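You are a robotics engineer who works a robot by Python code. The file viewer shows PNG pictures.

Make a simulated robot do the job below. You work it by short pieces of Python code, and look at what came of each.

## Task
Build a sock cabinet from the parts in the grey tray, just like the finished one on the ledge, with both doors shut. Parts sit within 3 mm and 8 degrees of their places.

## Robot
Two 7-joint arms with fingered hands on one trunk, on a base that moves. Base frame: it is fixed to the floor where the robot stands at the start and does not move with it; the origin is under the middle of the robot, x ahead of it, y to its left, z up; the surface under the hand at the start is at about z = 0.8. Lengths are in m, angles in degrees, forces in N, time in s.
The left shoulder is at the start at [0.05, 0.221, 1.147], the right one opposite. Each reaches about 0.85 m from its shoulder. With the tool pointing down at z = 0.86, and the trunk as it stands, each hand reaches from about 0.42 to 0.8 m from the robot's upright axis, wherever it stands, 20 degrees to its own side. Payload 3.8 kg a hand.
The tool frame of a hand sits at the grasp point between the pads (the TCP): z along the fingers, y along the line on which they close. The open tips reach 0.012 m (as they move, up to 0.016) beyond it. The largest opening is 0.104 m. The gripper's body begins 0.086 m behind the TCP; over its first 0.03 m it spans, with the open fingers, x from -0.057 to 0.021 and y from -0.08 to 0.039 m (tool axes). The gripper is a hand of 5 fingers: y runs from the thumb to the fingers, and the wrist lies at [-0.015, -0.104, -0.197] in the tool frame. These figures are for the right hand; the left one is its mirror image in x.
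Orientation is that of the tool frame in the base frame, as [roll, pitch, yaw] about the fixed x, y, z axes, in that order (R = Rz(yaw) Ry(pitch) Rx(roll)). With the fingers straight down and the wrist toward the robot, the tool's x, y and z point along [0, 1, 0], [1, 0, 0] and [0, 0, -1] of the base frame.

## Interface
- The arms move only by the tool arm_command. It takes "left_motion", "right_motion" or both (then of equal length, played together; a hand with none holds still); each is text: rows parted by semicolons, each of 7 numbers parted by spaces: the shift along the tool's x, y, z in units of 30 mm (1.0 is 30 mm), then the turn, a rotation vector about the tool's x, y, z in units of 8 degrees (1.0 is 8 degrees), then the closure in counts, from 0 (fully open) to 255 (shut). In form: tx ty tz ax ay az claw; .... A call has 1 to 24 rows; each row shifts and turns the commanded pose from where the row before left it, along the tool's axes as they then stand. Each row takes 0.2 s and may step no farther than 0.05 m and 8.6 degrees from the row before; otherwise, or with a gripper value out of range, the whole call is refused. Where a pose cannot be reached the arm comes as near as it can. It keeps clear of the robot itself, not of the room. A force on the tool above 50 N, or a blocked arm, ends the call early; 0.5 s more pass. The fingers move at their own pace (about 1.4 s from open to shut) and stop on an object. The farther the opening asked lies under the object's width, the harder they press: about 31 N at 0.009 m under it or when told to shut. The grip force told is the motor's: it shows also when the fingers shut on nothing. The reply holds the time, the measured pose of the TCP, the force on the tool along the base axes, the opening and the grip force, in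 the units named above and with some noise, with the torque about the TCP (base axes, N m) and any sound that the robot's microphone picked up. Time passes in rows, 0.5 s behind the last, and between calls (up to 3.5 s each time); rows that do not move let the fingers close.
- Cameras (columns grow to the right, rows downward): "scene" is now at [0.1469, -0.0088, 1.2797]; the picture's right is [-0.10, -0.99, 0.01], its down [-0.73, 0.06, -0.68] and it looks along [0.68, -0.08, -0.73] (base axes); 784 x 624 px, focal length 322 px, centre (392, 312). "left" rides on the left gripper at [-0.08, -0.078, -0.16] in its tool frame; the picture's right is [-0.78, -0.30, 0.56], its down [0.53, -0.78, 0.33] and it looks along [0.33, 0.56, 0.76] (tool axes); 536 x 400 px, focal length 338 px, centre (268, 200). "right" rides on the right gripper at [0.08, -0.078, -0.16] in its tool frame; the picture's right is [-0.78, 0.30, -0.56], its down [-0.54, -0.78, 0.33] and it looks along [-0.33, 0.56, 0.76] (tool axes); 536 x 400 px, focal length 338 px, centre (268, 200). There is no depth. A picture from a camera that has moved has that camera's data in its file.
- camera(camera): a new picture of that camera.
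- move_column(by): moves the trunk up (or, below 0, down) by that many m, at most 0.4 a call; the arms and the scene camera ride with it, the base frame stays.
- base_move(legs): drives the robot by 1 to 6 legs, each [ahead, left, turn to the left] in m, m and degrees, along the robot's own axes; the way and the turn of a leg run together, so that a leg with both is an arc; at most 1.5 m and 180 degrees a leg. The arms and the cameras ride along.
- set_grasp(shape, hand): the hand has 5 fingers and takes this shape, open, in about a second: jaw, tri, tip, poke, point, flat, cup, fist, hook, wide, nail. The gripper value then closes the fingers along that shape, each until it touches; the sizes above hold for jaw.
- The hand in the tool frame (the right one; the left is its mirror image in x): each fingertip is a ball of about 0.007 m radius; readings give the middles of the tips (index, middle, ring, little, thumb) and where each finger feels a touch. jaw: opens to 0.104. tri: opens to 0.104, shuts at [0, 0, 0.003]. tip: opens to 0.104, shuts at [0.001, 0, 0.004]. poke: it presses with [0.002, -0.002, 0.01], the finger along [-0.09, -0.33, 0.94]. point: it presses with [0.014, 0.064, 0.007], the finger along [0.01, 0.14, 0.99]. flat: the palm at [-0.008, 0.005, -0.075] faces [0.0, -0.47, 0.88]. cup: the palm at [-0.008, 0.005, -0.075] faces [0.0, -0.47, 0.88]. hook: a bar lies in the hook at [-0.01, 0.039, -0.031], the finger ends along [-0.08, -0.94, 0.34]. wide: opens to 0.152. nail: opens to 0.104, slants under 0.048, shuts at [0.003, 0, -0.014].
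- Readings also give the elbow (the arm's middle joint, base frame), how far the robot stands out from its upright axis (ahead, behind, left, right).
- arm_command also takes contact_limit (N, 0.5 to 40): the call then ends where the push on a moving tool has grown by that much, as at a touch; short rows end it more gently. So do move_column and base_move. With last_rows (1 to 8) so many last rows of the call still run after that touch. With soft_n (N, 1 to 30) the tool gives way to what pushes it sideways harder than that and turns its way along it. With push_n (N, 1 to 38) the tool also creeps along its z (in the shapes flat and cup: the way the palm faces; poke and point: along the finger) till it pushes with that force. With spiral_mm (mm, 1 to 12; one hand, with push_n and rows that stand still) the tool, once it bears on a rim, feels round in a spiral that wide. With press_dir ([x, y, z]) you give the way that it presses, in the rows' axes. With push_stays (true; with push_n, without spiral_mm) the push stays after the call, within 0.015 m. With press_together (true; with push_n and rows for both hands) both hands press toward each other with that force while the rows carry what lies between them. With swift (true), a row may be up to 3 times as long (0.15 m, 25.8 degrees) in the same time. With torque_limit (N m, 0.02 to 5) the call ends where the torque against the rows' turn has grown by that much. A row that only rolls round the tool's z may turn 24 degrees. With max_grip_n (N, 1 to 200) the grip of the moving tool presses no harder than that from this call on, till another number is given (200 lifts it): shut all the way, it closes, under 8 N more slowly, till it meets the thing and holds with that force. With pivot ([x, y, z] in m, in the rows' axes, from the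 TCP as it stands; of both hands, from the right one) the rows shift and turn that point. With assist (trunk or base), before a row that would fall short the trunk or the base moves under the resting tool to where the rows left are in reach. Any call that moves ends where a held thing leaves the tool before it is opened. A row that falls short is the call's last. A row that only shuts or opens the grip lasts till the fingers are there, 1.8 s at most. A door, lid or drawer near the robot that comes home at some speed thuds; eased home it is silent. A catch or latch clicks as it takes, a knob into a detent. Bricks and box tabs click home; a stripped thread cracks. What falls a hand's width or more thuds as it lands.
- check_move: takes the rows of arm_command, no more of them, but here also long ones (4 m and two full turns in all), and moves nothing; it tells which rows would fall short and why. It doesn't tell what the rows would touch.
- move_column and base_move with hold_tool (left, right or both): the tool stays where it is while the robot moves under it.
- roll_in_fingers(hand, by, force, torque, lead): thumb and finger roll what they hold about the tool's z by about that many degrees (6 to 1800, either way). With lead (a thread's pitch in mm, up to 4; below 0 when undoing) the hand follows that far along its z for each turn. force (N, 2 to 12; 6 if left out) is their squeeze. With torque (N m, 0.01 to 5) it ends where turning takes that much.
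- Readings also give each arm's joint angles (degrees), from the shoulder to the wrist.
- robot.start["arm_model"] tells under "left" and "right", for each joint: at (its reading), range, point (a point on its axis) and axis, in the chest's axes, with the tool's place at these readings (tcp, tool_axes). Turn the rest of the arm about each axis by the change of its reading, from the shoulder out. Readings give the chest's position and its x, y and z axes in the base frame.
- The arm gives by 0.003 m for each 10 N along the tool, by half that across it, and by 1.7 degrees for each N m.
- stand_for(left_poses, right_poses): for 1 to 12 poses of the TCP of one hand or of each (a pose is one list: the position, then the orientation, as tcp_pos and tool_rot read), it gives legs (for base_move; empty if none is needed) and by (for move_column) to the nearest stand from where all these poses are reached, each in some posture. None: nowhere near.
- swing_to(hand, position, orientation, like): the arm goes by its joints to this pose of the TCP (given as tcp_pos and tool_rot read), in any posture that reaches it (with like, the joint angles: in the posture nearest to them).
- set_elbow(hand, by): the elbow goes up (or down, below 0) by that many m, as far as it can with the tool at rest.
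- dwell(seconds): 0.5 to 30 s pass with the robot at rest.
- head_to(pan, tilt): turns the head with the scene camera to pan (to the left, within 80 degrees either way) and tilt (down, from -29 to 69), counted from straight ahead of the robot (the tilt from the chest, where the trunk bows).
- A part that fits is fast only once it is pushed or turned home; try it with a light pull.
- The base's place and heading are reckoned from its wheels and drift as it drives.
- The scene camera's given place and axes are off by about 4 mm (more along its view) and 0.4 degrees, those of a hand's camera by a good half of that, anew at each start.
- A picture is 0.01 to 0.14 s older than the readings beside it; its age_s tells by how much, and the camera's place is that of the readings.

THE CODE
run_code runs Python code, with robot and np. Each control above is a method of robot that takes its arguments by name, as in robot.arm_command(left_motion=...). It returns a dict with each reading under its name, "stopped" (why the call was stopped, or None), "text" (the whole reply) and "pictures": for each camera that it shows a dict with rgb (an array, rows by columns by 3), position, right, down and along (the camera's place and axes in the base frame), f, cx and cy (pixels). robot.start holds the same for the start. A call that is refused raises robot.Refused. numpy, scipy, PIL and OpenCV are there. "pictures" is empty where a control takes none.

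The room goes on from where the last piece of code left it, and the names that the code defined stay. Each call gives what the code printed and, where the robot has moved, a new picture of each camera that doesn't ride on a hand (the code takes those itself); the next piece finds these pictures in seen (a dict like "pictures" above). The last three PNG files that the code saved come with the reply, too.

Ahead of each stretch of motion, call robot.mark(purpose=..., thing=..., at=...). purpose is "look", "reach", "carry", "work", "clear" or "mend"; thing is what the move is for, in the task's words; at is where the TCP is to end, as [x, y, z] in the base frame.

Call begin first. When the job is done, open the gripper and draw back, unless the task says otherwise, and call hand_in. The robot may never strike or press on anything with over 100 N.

Request:
begin()

```text
The code runs in /workdir/runs/start0.
time_s: 0.0
left_tcp_pos: [0.5609, 0.2013, 1.0077]
left_tool_rot: [-180.0, 0.1, 90.1]
left_ft_force: [-0.6, 0.7, -0.6]
left_ft_torque: [-0.01, 0.0, 0.02]
left_grip_width: 0.1038
left_grip_force: 0.0
left_shape: jaw
left_fingertips: [[-0.005, 0.0583, 0.0033], [0.0106, 0.0593, 0.0032], [0.0286, 0.06, -0.0007], [0.0437, 0.0569, -0.0192], [-0.0001, -0.059, 0.002]]
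left_joint angles: [48.9, 11.8, -8.3, 108.6, 13.0, -110.3, 12.2]
left_elbow: [0.2607, 0.2768, 0.9464]
right_tcp_pos: [0.5011, -0.2068, 1.0892]
right_tool_rot: [180.0, 0.0, 90.0]
right_ft_force: [-0.8, 0.2, -0.1]
right_ft_torque: [0.0, 0.0, 0.0]
right_grip_width: 0.1037
right_grip_force: 0.1
right_shape: jaw
right_fingertips: [[0.0065, 0.0577, 0.0032], [-0.0112, 0.0588, 0.0044], [-0.0289, 0.0593, 0.0003], [-0.0432, 0.0565, -0.0191], [0.0002, -0.0589, 0.0014]]
right_joint angles: [76.0, 51.7, -38.9, 117.5, -119.6, 103.0, -133.4]
right_elbow: [0.2368, -0.4383, 1.0963]
trunk travel left (down, up): [-0.225, 0.231]
robot x, y, heading: [-0.0015, -0.0002, 0.1]
stands out: [0.638, 0.323, 0.336, 0.518]
chest position: [0.0109, 0.0002, 1.1528]
chest axes: [[0.99, 0.0, -0.1411], [0.0, 1.0, 0.0], [0.1411, 0.0, 0.99]]
head pan, tilt: [-5.8, 38.8]
at 0 s; pictures: scene
```

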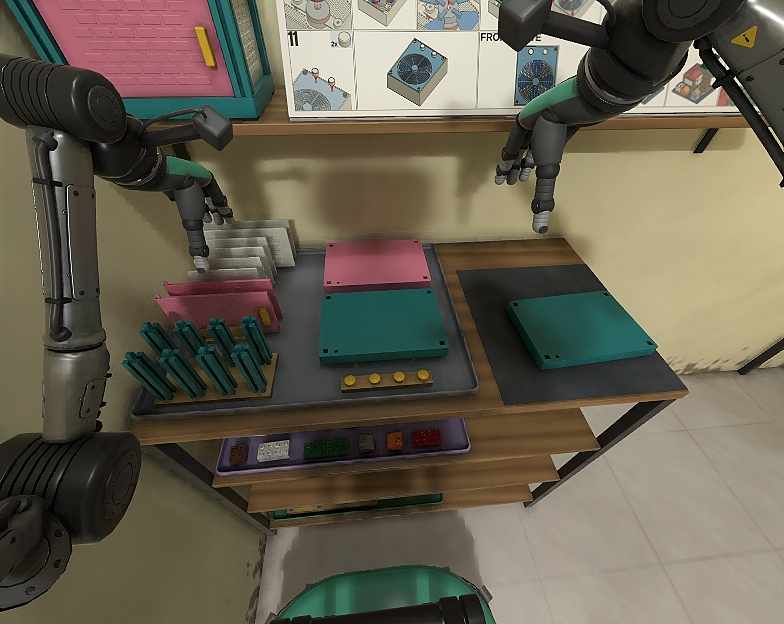

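```python
import json
from PIL import Image
print(robot.start.keys())
print(robot.start['arm_model'])
def save(p,name,scale=1):
    im=Image.fromarray(np.asarray(p['rgb']).astype(np.uint8))
    if scale!=1: im=im.resize((int(im.width*scale),int(im.height*scale)),Image.LANCZOS)
    im.save(name)
s=robot.camera(camera='scene')['pictures']['scene']
print({k:v for k,v in s.items() if k!='rgb'})
save(s,'s.png',2)
l=robot.camera(camera='left')['pictures']['left']; save(l,'l.png',2)
r=robot.camera(camera='right')['pictures']['right']; save(r,'r.png',2)
print([m for m in dir(robot) if not m.startswith('_')])
```

```text
dict_keys(['stopped', 'text', 'time_s', 'left_tcp_pos', 'left_tool_rot', 'left_ft_force', 'left_ft_torque', 'left_grip_width', 'left_grip_force', 'left_shape', 'left_fingertips', 'left_joint angles', 'left_elbow', 'right_tcp_pos', 'right_tool_rot', 'right_ft_force', 'right_ft_torque', 'right_grip_width', 'right_grip_force', 'right_shape', 'right_fingertips', 'right_joint angles', 'right_elbow', 'trunk travel left (down, up)', 'robot x, y, heading', 'stands out', 'chest position', 'chest axes', 'head pan, tilt', 'pictures', 'arm_model'])
{'left': {'at': [48.94, 11.8, -8.28, 108.62, 13.03, -110.31, 12.24], 'range': [[-66.0, 170.0], [-23.0, 147.0], [-147.0, 147.0], [2.0, 144.0], [-164.0, 164.0], [-115.0, 115.0], [-172.0, 172.0]], 'point': [[0.0397, 0.1521, 0.0002], [0.0397, 0.2211, 0.0002], [0.1043, 0.239, -0.0561], [0.2751, 0.2767, -0.166], [0.3442, 0.2602, -0.0833], [0.4337, 0.2158, 0.1161], [0.4727, 0.2158, 0.0773]], 'axis': [[0.0, -1.0, 0.0], [0.6567, 0.0, 0.7541], [-0.7382, -0.2044, 0.6428], [0.058, -0.9687, -0.2414], [-0.4011, 0.1988, -0.8942], [-0.1496, -0.9773, -0.1502], [-0.7083, 0.0, 0.7059]], 'slides': [False, False, False, False, False, False, False], 'tcp':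 [0.5649, 0.2009, -0.0644], 'tool_axes': [[-0.0001, 1.0, 0.0], [0.99, 0.0001, 0.1408], [0.1408, 0.0, -0.99]]}, 'right': {'at': [76.01, 51.73, -38.94, 117.55, -119.64, 103.01, -133.39], 'range': [[-66.0, 170.0], [-23.0, 147.0], [-147.0, 147.0], [2.0, 144.0], [-164.0, 164.0], [-115.0, 115.0], [-172.0, 172.0]], 'point': [[0.0397, -0.152, 0.0002], [0.0397, -0.2211, 0.0002], [0.0923, -0.2898, -0.0129], [0.2349, -0.4388, -0.0246], [0.2926, -0.3797, 0.0466], [0.3624, -0.2218, 0.1877], [0.4014, -0.2218, 0.1488]], 'axis': [[0.0, -1.0, 0.0], [-0.2414, 0.0, -0.9704], [0.6011, -0.7851, -0.1495], [-0.4409, -0.4818, 0.7573], [0.313, 0.7083, 0.6328], [-0.5131, 0.6867, -0.5149], [0.7082, -0.0001, -0.706]], 'slides': [False, False, False, False, False, False, False], 'tcp': [0.4936, -0.2068, 0.0071], 'tool_axes': [[-0.0001, 1.0, -0.0003], [0.99, 0.0001, 0.1408], [0.1408, -0.0002, -0.99]]}}
{'position': array([ 0.1469, -0.0088,  1.2797]), 'right': array([-0.1003, -0.9949,  0.0143]), 'down': array([-0.727 ,  0.0635, -0.6836]), 'along': array([ 0.6792, -0.079 , -0.7297]), 'f': 321.8, 'cx': 392.0, 'cy': 312.0, 'age_s': 0.029}
['Refused', 'start']
at 0 s; pictures: s.png, l.png, r.png
```

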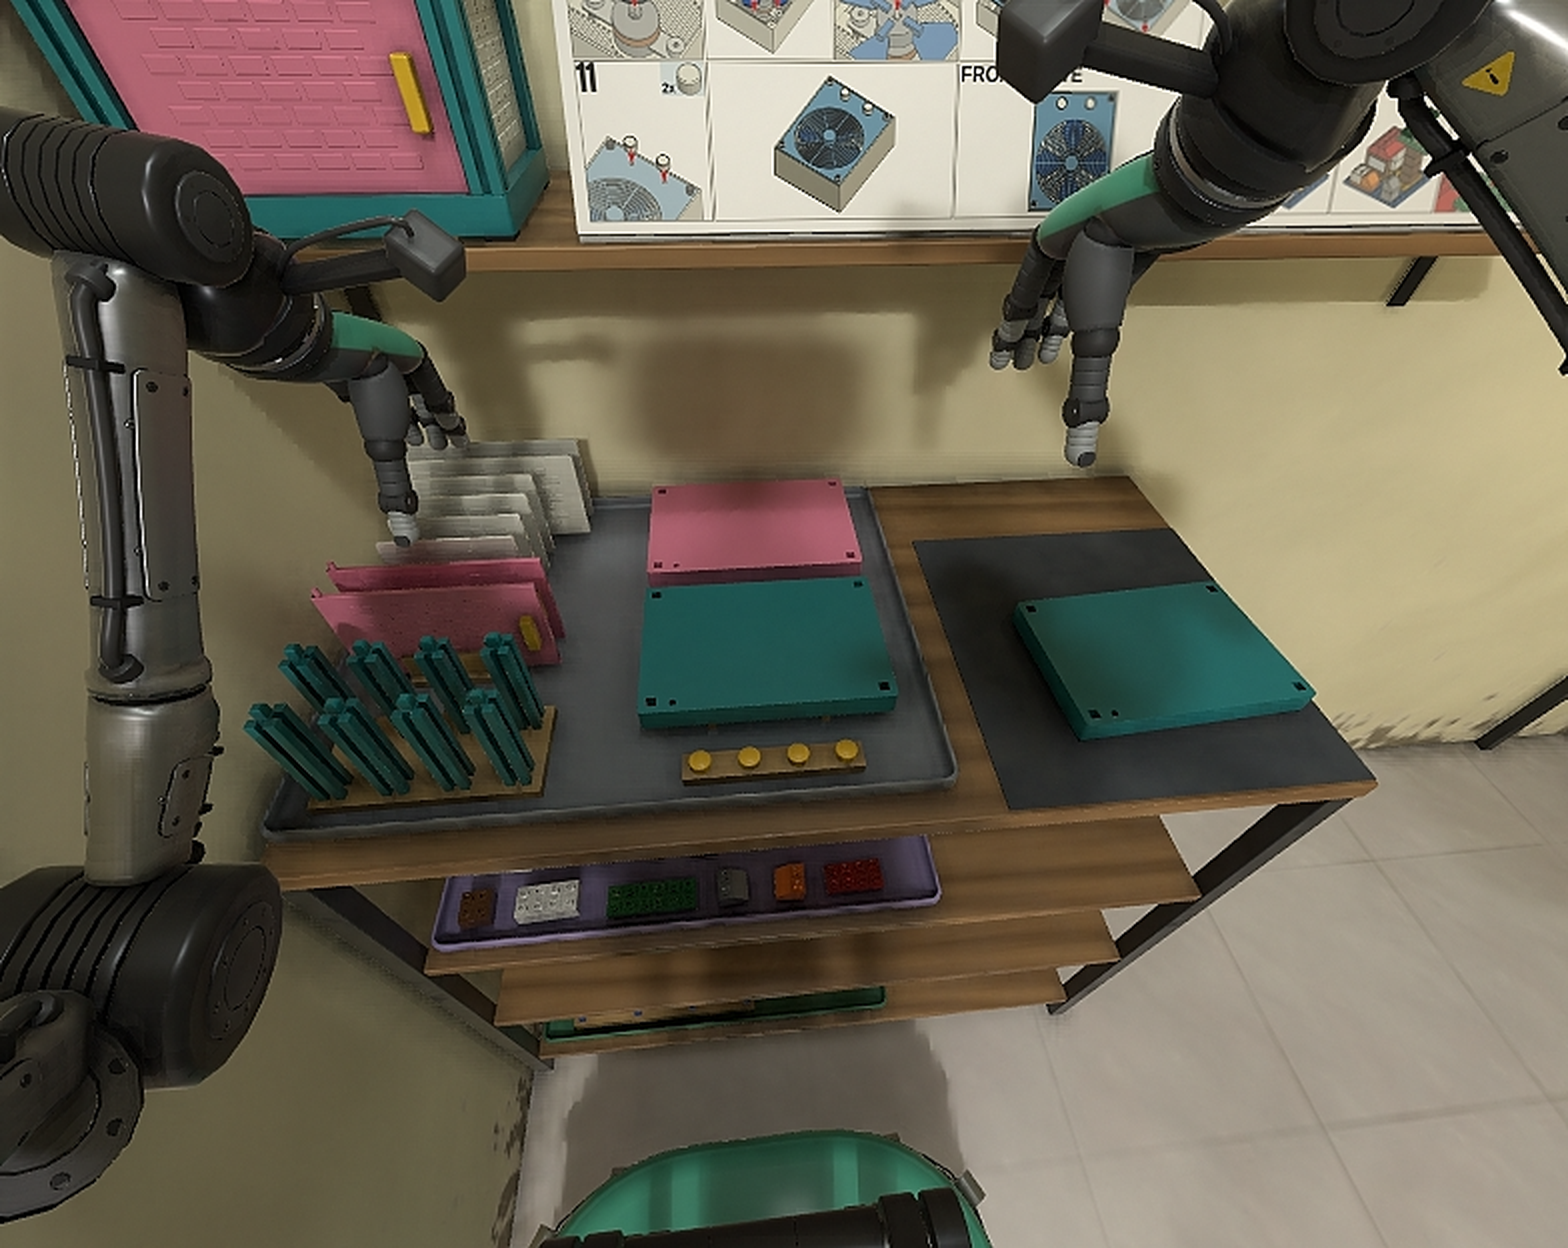

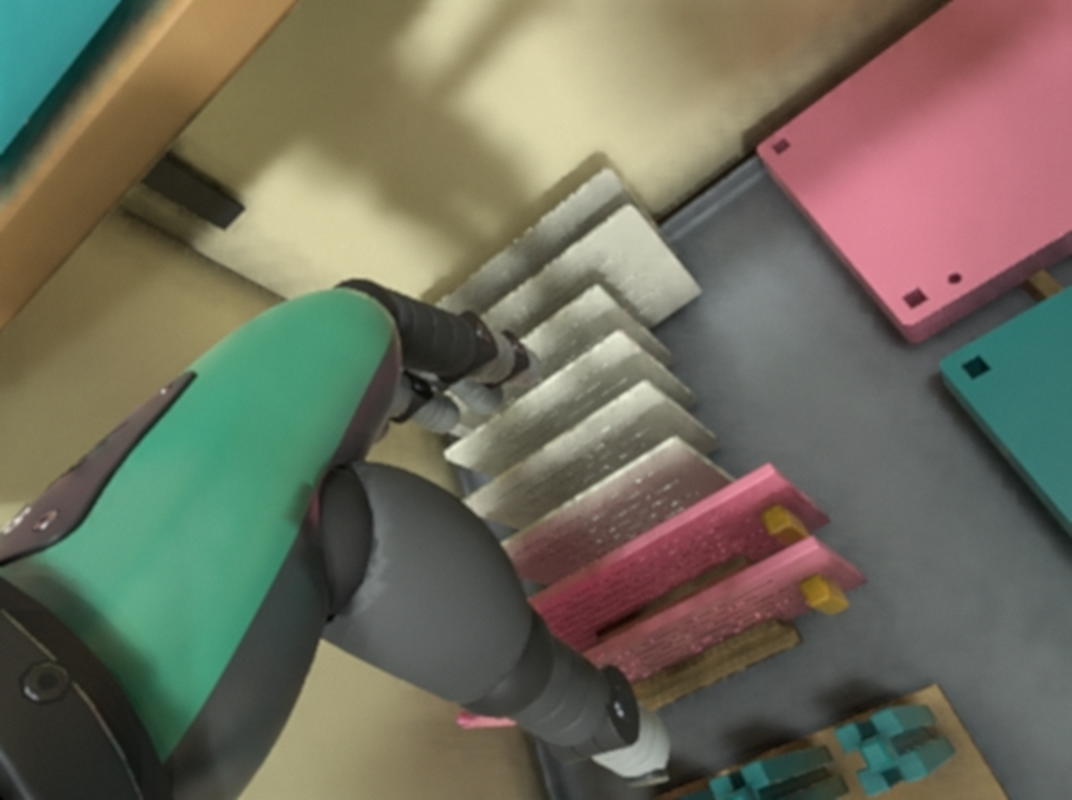

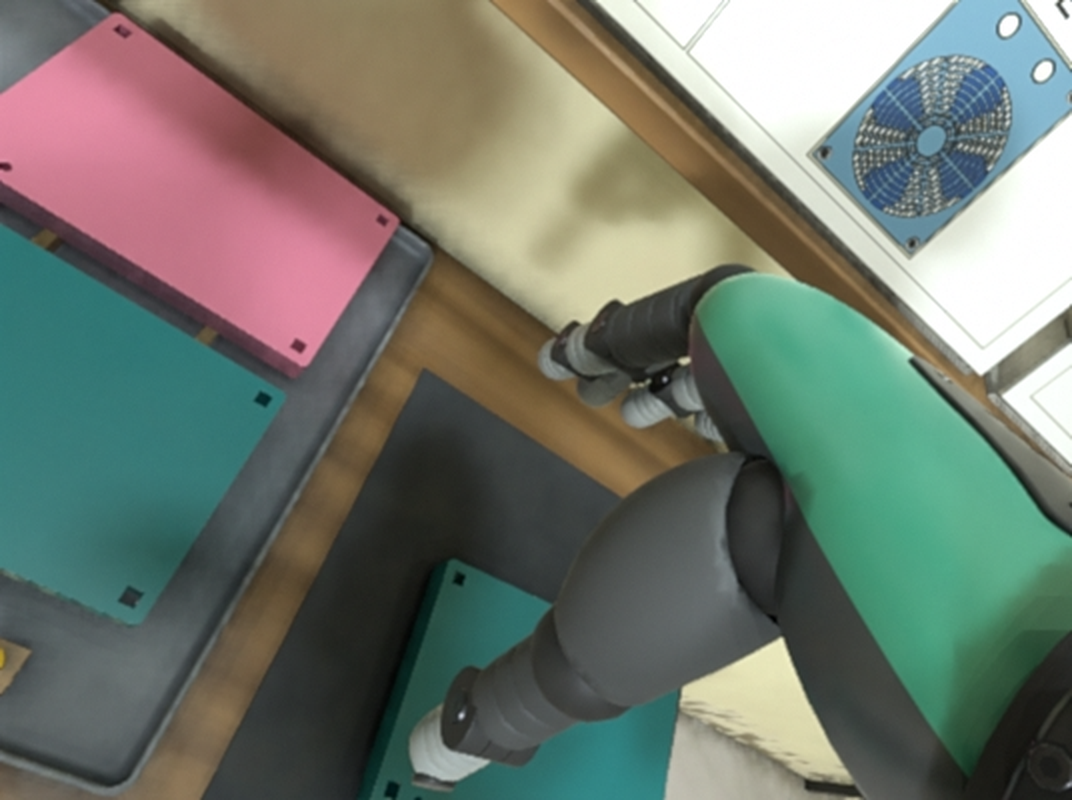

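```python
S0=s; L0=l; R0=r
robot.mark(purpose="look",thing="finished cabinet on the ledge",at=[0.5609,0.2013,1.0077])
r1=robot.head_to(pan=22,tilt=-2)
print(r1['text'])
S1=robot.camera(camera='scene')['pictures']['scene']
save(S1,'s.png',2)
```

```text
time_s: 1.5
left_tcp_pos: [0.5608, 0.2013, 1.0077]
left_tool_rot: [-180.0, 0.1, 90.1]
left_ft_force: [0.5, 0.1, -0.7]
left_ft_torque: [-0.01, 0.0, 0.02]
left_grip_width: 0.1038
left_grip_force: 0.1
left_shape: jaw
left_fingertips: [[-0.005, 0.0583, 0.0033], [0.0106, 0.0593, 0.0032], [0.0286, 0.06, -0.0007], [0.0437, 0.0569, -0.0192], [-0.0001, -0.059, 0.002]]
left_joint angles: [48.9, 11.8, -8.3, 108.6, 13.0, -110.3, 12.2]
left_elbow: [0.2607, 0.2768, 0.9464]
right_tcp_pos: [0.5011, -0.2068, 1.0892]
right_tool_rot: [180.0, 0.0, 90.0]
right_ft_force: [-0.4, -0.1, -0.3]
right_ft_torque: [0.0, 0.02, -0.02]
right_grip_width: 0.1037
right_grip_force: 0.0
right_shape: jaw
right_fingertips: [[0.0065, 0.0577, 0.0032], [-0.0112, 0.0588, 0.0044], [-0.0289, 0.0593, 0.0003], [-0.0432, 0.0565, -0.0191], [0.0002, -0.0589, 0.0014]]
right_joint angles: [76.0, 51.7, -38.9, 117.5, -119.6, 103.0, -133.4]
right_elbow: [0.2368, -0.4383, 1.0963]
trunk travel left (down, up): [-0.225, 0.231]
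robot x, y, heading: [-0.0015, -0.0002, 0.1]
stands out: [0.638, 0.323, 0.336, 0.518]
chest position: [0.0108, 0.0002, 1.1528]
chest axes: [[0.99, 0.0, -0.1411], [0.0, 1.0, 0.0], [0.1411, 0.0, 0.99]]
head pan, tilt: [22.0, -2.0]
at 1 s; pictures: scene, s.png
```

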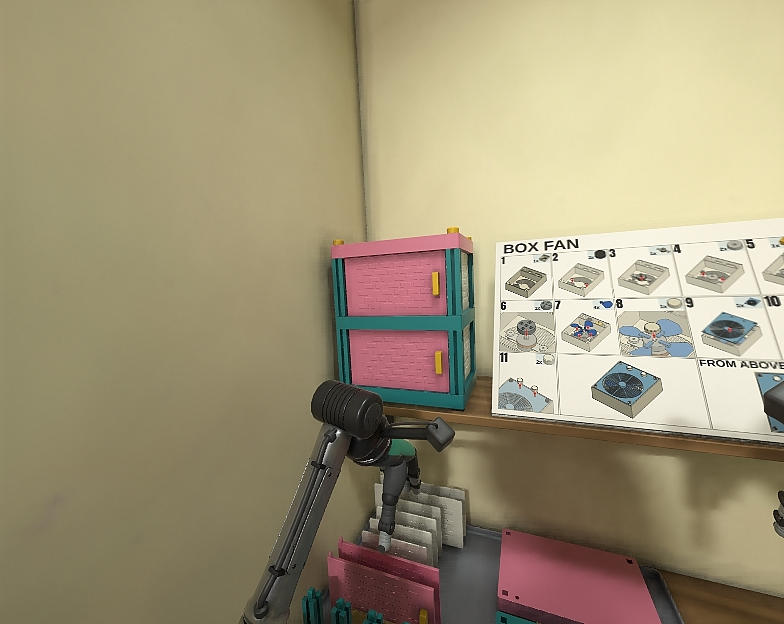

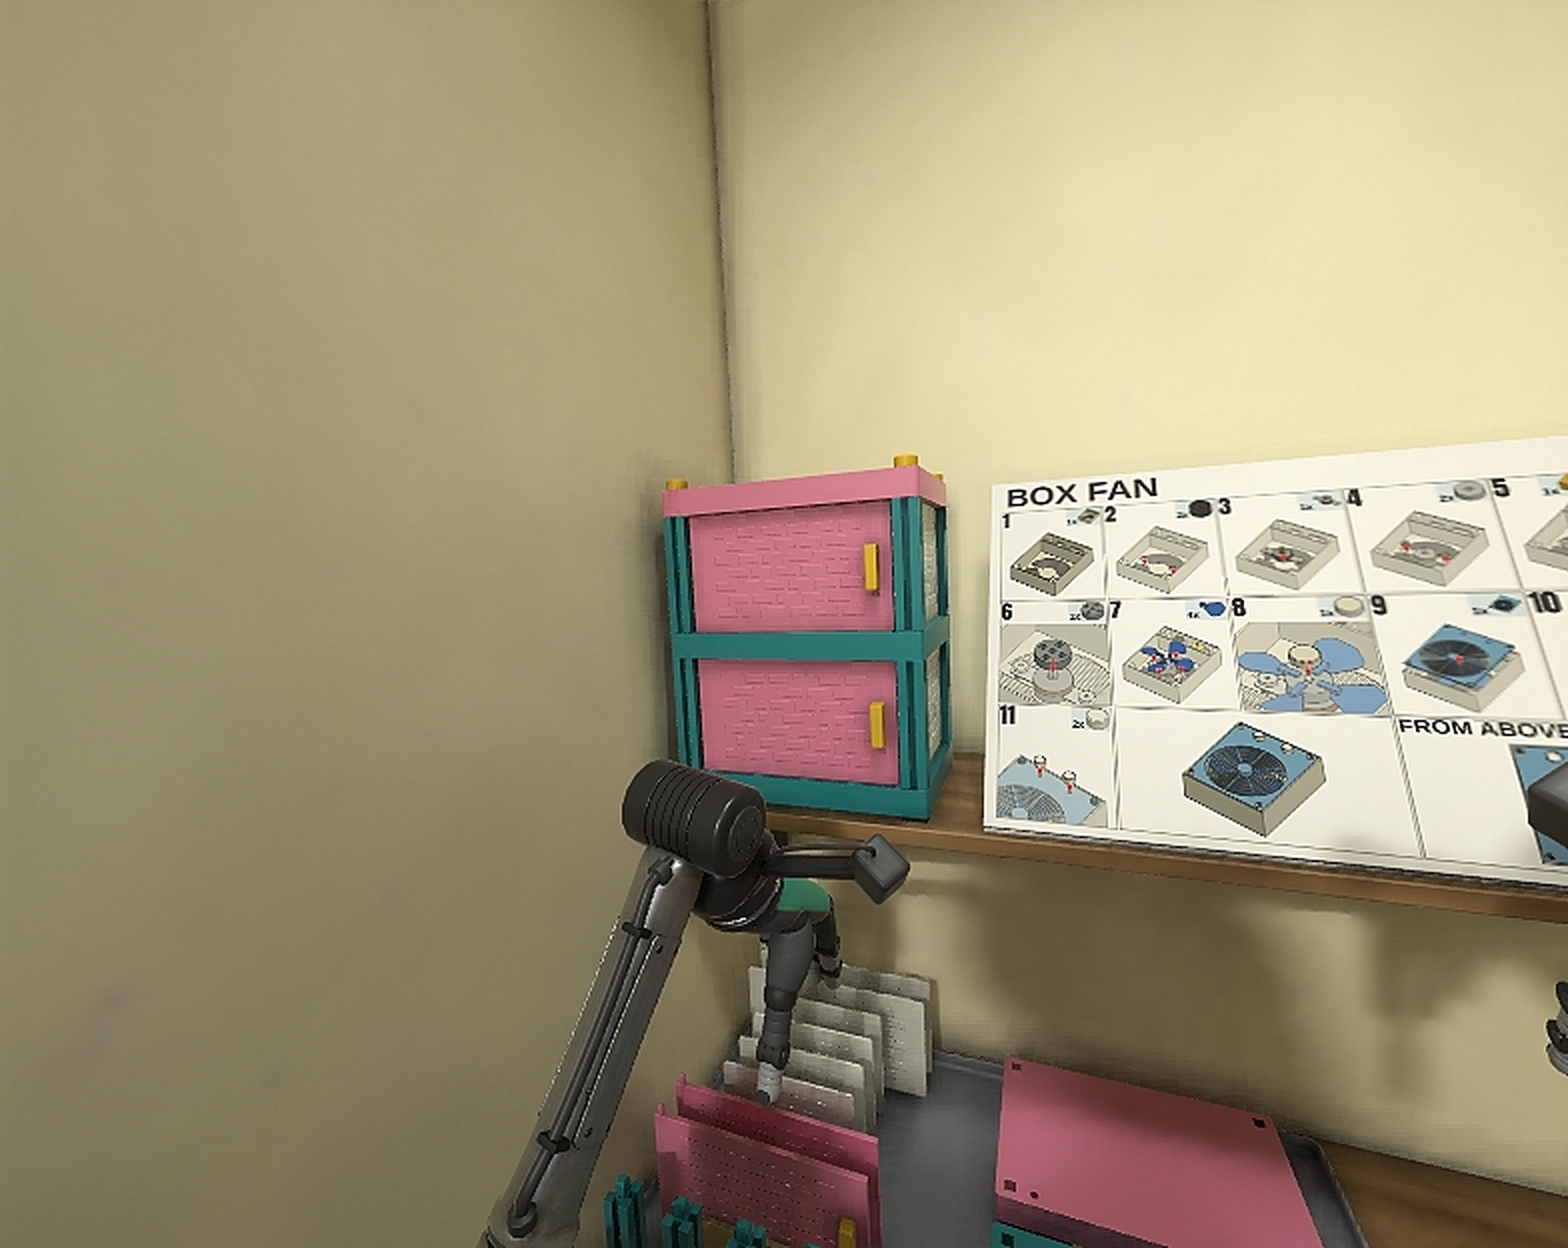

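```python
def crop(p,box,name,scale=6,grid=False):
    im=Image.fromarray(np.asarray(p['rgb']).astype(np.uint8)).crop(box)
    im=im.resize((int(im.width*scale),int(im.height*scale)),Image.BICUBIC)
    im.save(name); return im
def avg(cam,n=8):
    ps=[robot.camera(camera=cam)['pictures'][cam] for i in range(n)]
    p=dict(ps[-1]); p['rgb']=np.mean([np.asarray(q['rgb']).astype(float) for q in ps],0)
    return p
S1=avg('scene')
crop(S1,(320,215,490,425),'a.png',6)
crop(S0,(110,200,320,420),'b.png',6)
crop(S0,(300,225,700,415),'c.png',4)
```

```text
at 1 s; pictures: a.png, b.png, c.png
```

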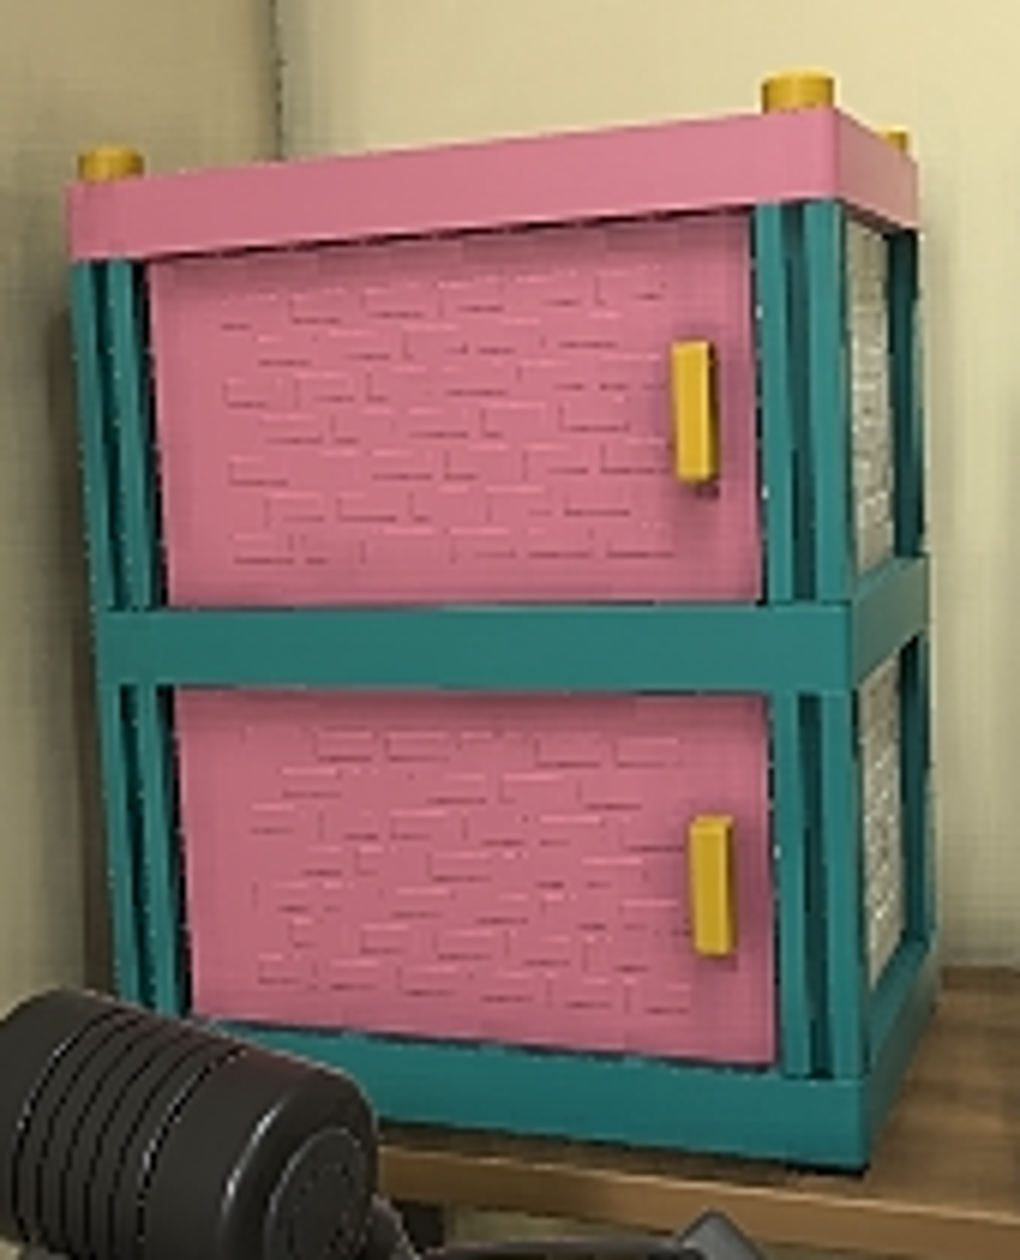

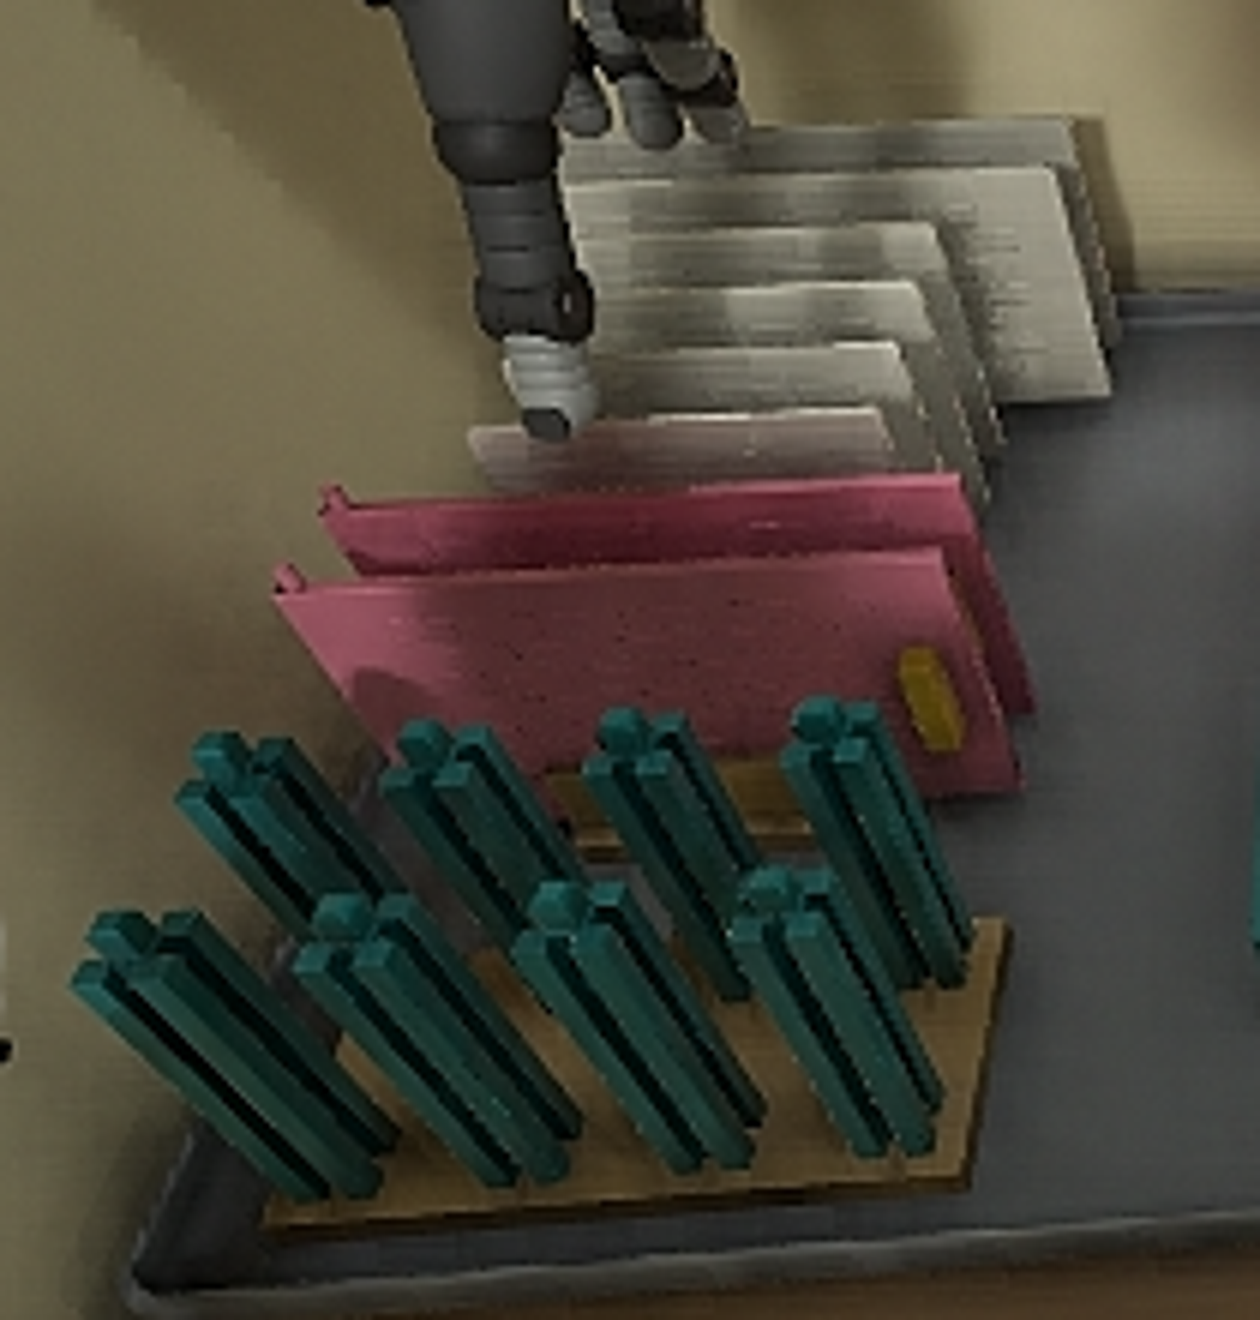

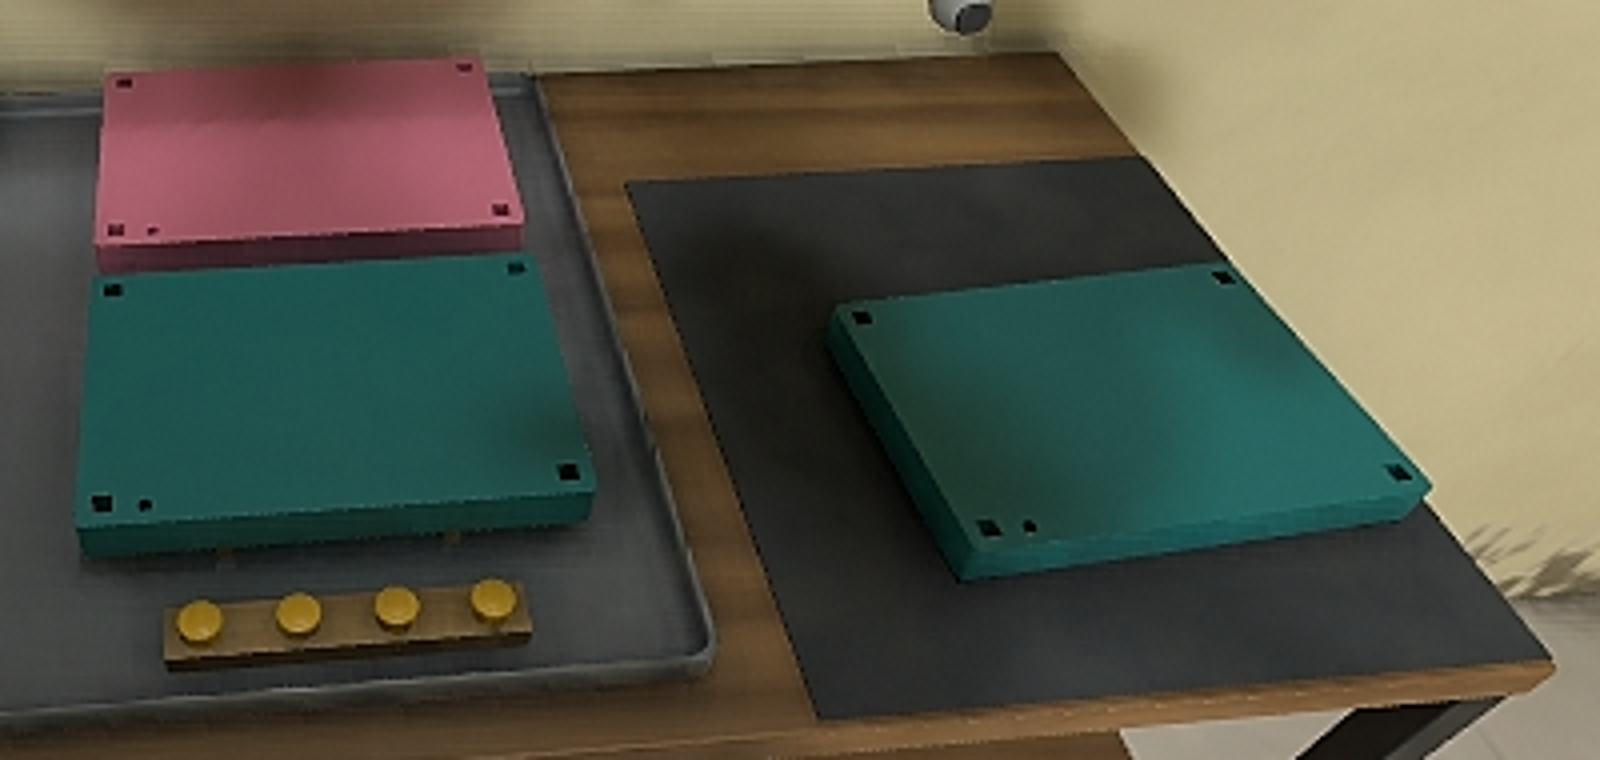

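```python
from scipy.spatial.transform import Rotation as Rot
from scipy.optimize import least_squares
import cv2
np.set_printoptions(precision=4,suppress=True,linewidth=160)
def Rm(rpy): return Rot.from_euler('xyz',rpy,degrees=True).as_matrix()
def rpy(R): return Rot.from_matrix(R).as_euler('xyz',degrees=True)
def ray(p,u,v):
    d=np.array(p['along'])+np.array(p['right'])*(u-p['cx'])/p['f']+np.array(p['down'])*(v-p['cy'])/p['f']
    return np.array(p['position'],float),d/np.linalg.norm(d)
def onz(p,u,v,z):
    o,d=ray(p,u,v); return o+d*(z-o[2])/d[2]
def onplane(p,u,v,p0,n):
    o,d=ray(p,u,v); return o+d*np.dot(np.array(p0)-o,n)/np.dot(d,n)
def proj(p,X):
    X=np.atleast_2d(X)-np.array(p['position'])
    z=X@np.array(p['along'])
    return np.stack([p['cx']+p['f']*(X@np.array(p['right']))/z,p['cy']+p['f']*(X@np.array(p['down']))/z],1)
def tri(obs):
    A=np.zeros((3,3));b=np.zeros(3)
    for p,u,v in obs:
        o,d=ray(p,u,v);M=np.eye(3)-np.outer(d,d);A+=M;b+=M@o
    X=np.linalg.solve(A,b)
    return X,[ (proj(p,X)[0]-[u,v]).round(1) for p,u,v in obs]
robot.mark(purpose="look",thing="parts in the grey tray and base plate",at=[0.5609,0.2013,1.0077])
r1=robot.head_to(pan=-6,tilt=36)
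S2=avg('scene',12); L0=avg('left',8); R0=avg('right',8)
print({k:v for k,v in S2.items() if k!='rgb'})
print({k:v for k,v in L0.items() if k!='rgb'})
print({k:v for k,v in R0.items() if k!='rgb'})
save(S2,'s.png',2)
```

```text
{'position': array([ 0.1491, -0.0094,  1.2837]), 'right': array([-0.105 , -0.9944,  0.0149]), 'down': array([-0.6928,  0.0623, -0.7185]), 'along': array([ 0.7135, -0.0858, -0.6954]), 'f': 321.8, 'cx': 392.0, 'cy': 312.0, 'age_s': 0.048}
{'position': array([0.485 , 0.1201, 1.169 ]), 'right': array([-0.2978, -0.7763, -0.5556]), 'down': array([-0.7766,  0.5355, -0.332 ]), 'along': array([ 0.5552,  0.3326, -0.7623]), 'f': 337.6, 'cx': 268.0, 'cy': 200.0, 'age_s': 0.03}
{'position': array([ 0.4226, -0.1259,  1.2491]), 'right': array([ 0.2963, -0.7759,  0.5571]), 'down': array([-0.7776, -0.5347, -0.3311]), 'along': array([ 0.5547, -0.3351, -0.7616]), 'f': 337.6, 'cx': 268.0, 'cy': 200.0, 'age_s': 0.039}
at 3 s; pictures: scene, s.png
```

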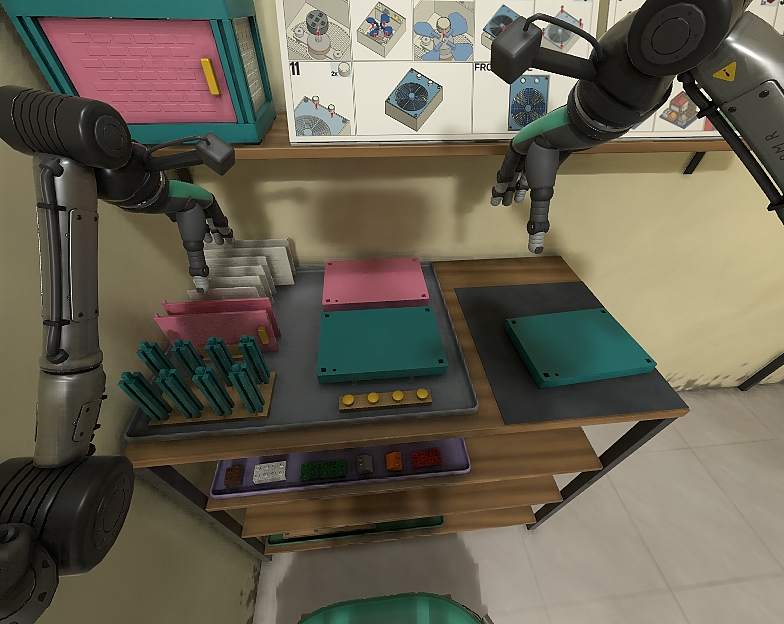

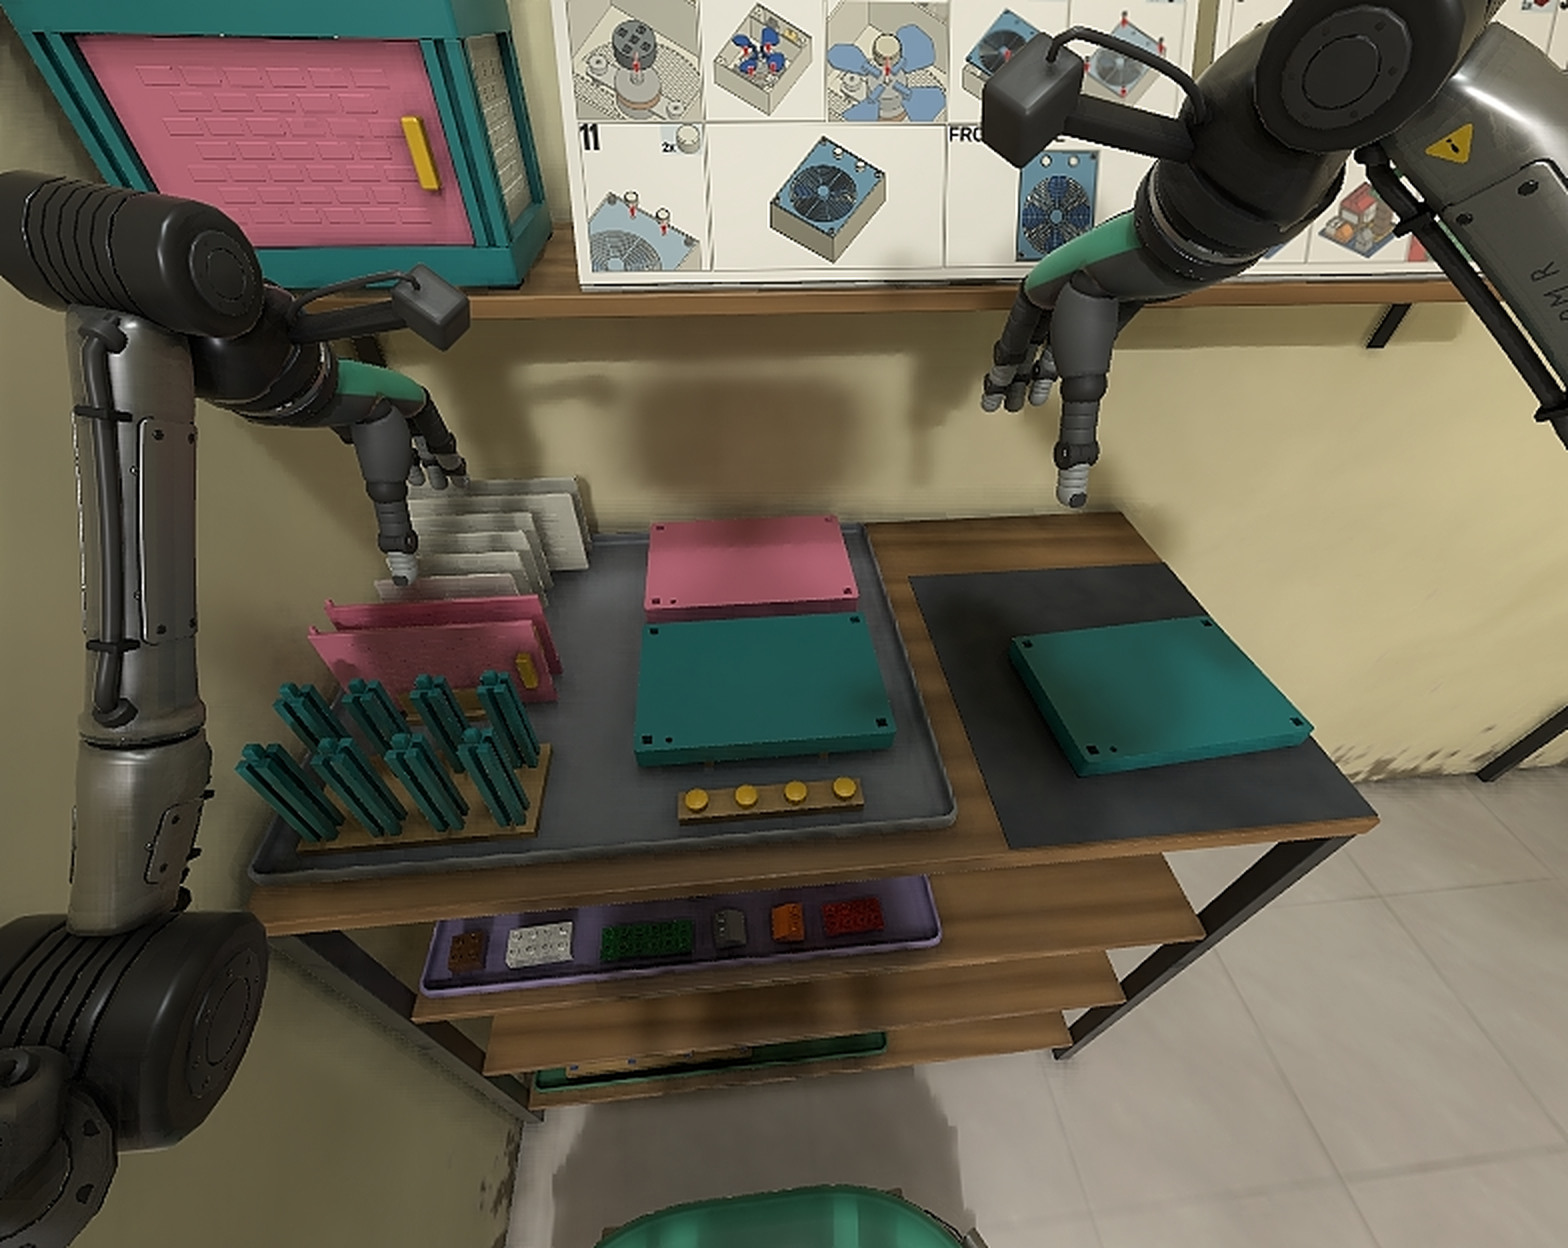

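```python
from PIL import ImageDraw
def gcrop(p,box,name,scale=6,step=10,gain=1.0,pts=None,lines=None,gamma=1.0):
    a=np.clip(np.asarray(p['rgb']).astype(float)*gain,0,255)
    a=(255*(a/255)**gamma).astype(np.uint8)
    im=Image.fromarray(a).crop(box)
    im=im.resize((int(im.width*scale),int(im.height*scale)),Image.BICUBIC)
    d=ImageDraw.Draw(im)
    if step:
        for u in range((box[0]//step+1)*step,box[2],step):
            x=(u-box[0])*scale; d.line([(x,0),(x,8)],fill=(255,255,0)); d.text((x+2,8),str(u),fill=(255,255,0))
        for v in range((box[1]//step+1)*step,box[3],step):
            y=(v-box[1])*scale; d.line([(0,y),(8,y)],fill=(255,255,0)); d.text((10,y-5),str(v),fill=(255,255,0))
    if pts is not None:
        for X in np.atleast_2d(pts):
            u,v=proj(p,X)[0]; x=(u-box[0])*scale;y=(v-box[1])*scale
            d.line([(x-5,y),(x+5,y)],fill=(255,0,0)); d.line([(x,y-5),(x,y+5)],fill=(255,0,0))
    if lines is not None:
        for L in lines:
            q=(proj(p,np.array(L))-[box[0],box[1]])*scale
            d.line([tuple(t) for t in q],fill=(255,40,40),width=1)
    if name: im.save(name)
    return im
# pixel convention: continuous coords, pixel i covers [i,i+1)
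def dark(p,u,v,r=5):
    a=np.asarray(p['rgb']).astype(float).sum(2)
    u0=int(round(u));v0=int(round(v))
    for it in range(2):
        w=a[v0-r:v0+r+1,u0-r:u0+r+1]
        bg=np.median(np.r_[w[0],w[-1],w[:,0],w[:,-1]]); mn=w.min()
        m=np.clip((bg-w)/(bg-mn),0,1); m=np.clip((m-0.25)/0.5,0,1)
        n,lab=cv2.connectedComponents((m>0).astype(np.uint8))
        k=lab[np.unravel_index(w.argmin(),w.shape)]; m=m*(lab==k)
        yy,xx=np.mgrid[v0-r:v0+r+1,u0-r:u0+r+1]
        uu=(m*xx).sum()/m.sum();vv=(m*yy).sum()/m.sum()
        u0=int(round(uu));v0=int(round(vv))
    return uu+0.5,vv+0.5
H={}
H['pBL']=[(S2,330,264),(L0,390,73),(R0,61,15)]
H['pBR']=[(S2,414,260),(R0,191,110)]
H['pFL']=[(S2,328,301),(L0,457,149)]
H['pFR']=[(S2,424,296),(R0,149,173)]
H['pH']=[(S2,336,300.5),(L0,477,139)]
H['tBL']=[(S2,327,315),(L0,488,184)]
H['tBR']=[(S2,427,310),(R0,131,199)]
H['tFR']=[(S2,441,361),(R0,65,298)]
H['bBL']=[(S2,513,322),(R0,229,289)]
H['bFL']=[(S2,546,375),(R0,195,394)]
HO={}
for k,o in H.items():
    try:
        ob=[(p,*dark(p,u,v,3 if p is S2 else 5)) for p,u,v in o]
    except Exception as e:
        print(k,e); continue
    HO[k]=ob
    print(k,[np.round(x[1:],1) for x in ob],*tri(ob))
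for k,(u,v) in dict(bBR=(603,311),bFR=(648,360),bH=(557,373),tFL=(324,370),tH=(334.5,370)).items():
    HO[k]=[(S2,*dark(S2,u,v,3))];print(k,HO[k][0][1:])
gcrop(S2,(490,295,670,400),'a.png',8)
gcrop(S2,(305,245,460,420),'b.png',7)
```

```text
pBL [array([330., 264.]), array([390.6,  73.3]), array([61.1, 15.8])] [0.77   0.0623 0.8458] [array([-0.1, -0.2]), array([-0.4, -0.3]), array([-0.1,  0.8])]
pBR [array([414.5, 259.8]), array([195.8, 104. ])] [ 0.8053 -0.1384  0.8232] [array([-1.3, -0.8]), array([0.9, 2.4])]
pFL [array([328.1, 300.7]), array([457.6, 149.3])] [0.645  0.062  0.8438] [array([ 0.1, -0.1]), array([-0.1,  0.2])]
pFR [array([423.9, 295.7]), array([149.3, 173.1])] [ 0.647  -0.1351  0.8406] [array([-0.3, -0.1]), array([0.3, 0.5])]
pH [array([336.6, 300.9]), array([477.5, 139.3])] [0.6428 0.0445 0.8442] [array([ 0.2, -0.2]), array([-0.3,  0.6])]
tBL [array([327. , 315.6]), array([488.2, 183.7])] [0.6012 0.0622 0.8448] [array([ 0.2, -0.2]), array([-0.3,  0.5])]
tBR [array([427.5, 309.9]), array([131.6, 199.6])] [ 0.6025 -0.1348  0.8416] [array([-0.1, -0. ]), array([0.1, 0.2])]
tFR [array([440.9, 361.2]), array([ 65.4, 298.5])] [ 0.4738 -0.1344  0.8428] [array([0.1, 0. ]), array([-0.1, -0.1])]
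bBL [array([513.7, 322.2]), array([229.6, 289.4])] [ 0.5693 -0.3063  0.8243] [array([0.2, 0. ]), array([-0.2, -0.2])]
bFL operands could not be broadcast together with shapes (10,11) (11,11) 
bBR (np.float64(603.2754306212365), np.float64(311.66984627979883))
bFR (np.float64(648.3864230652729), np.float64(360.8559934968195))
bH (np.float64(556.6396693072955), np.float64(374.68095983787765))
tFL (np.float64(323.64017408303846), np.float64(369.94477285421704))
tH (np.float64(334.50000000000006), np.float64(370.0769507556287))
at 3 s; pictures: a.png, b.png
```

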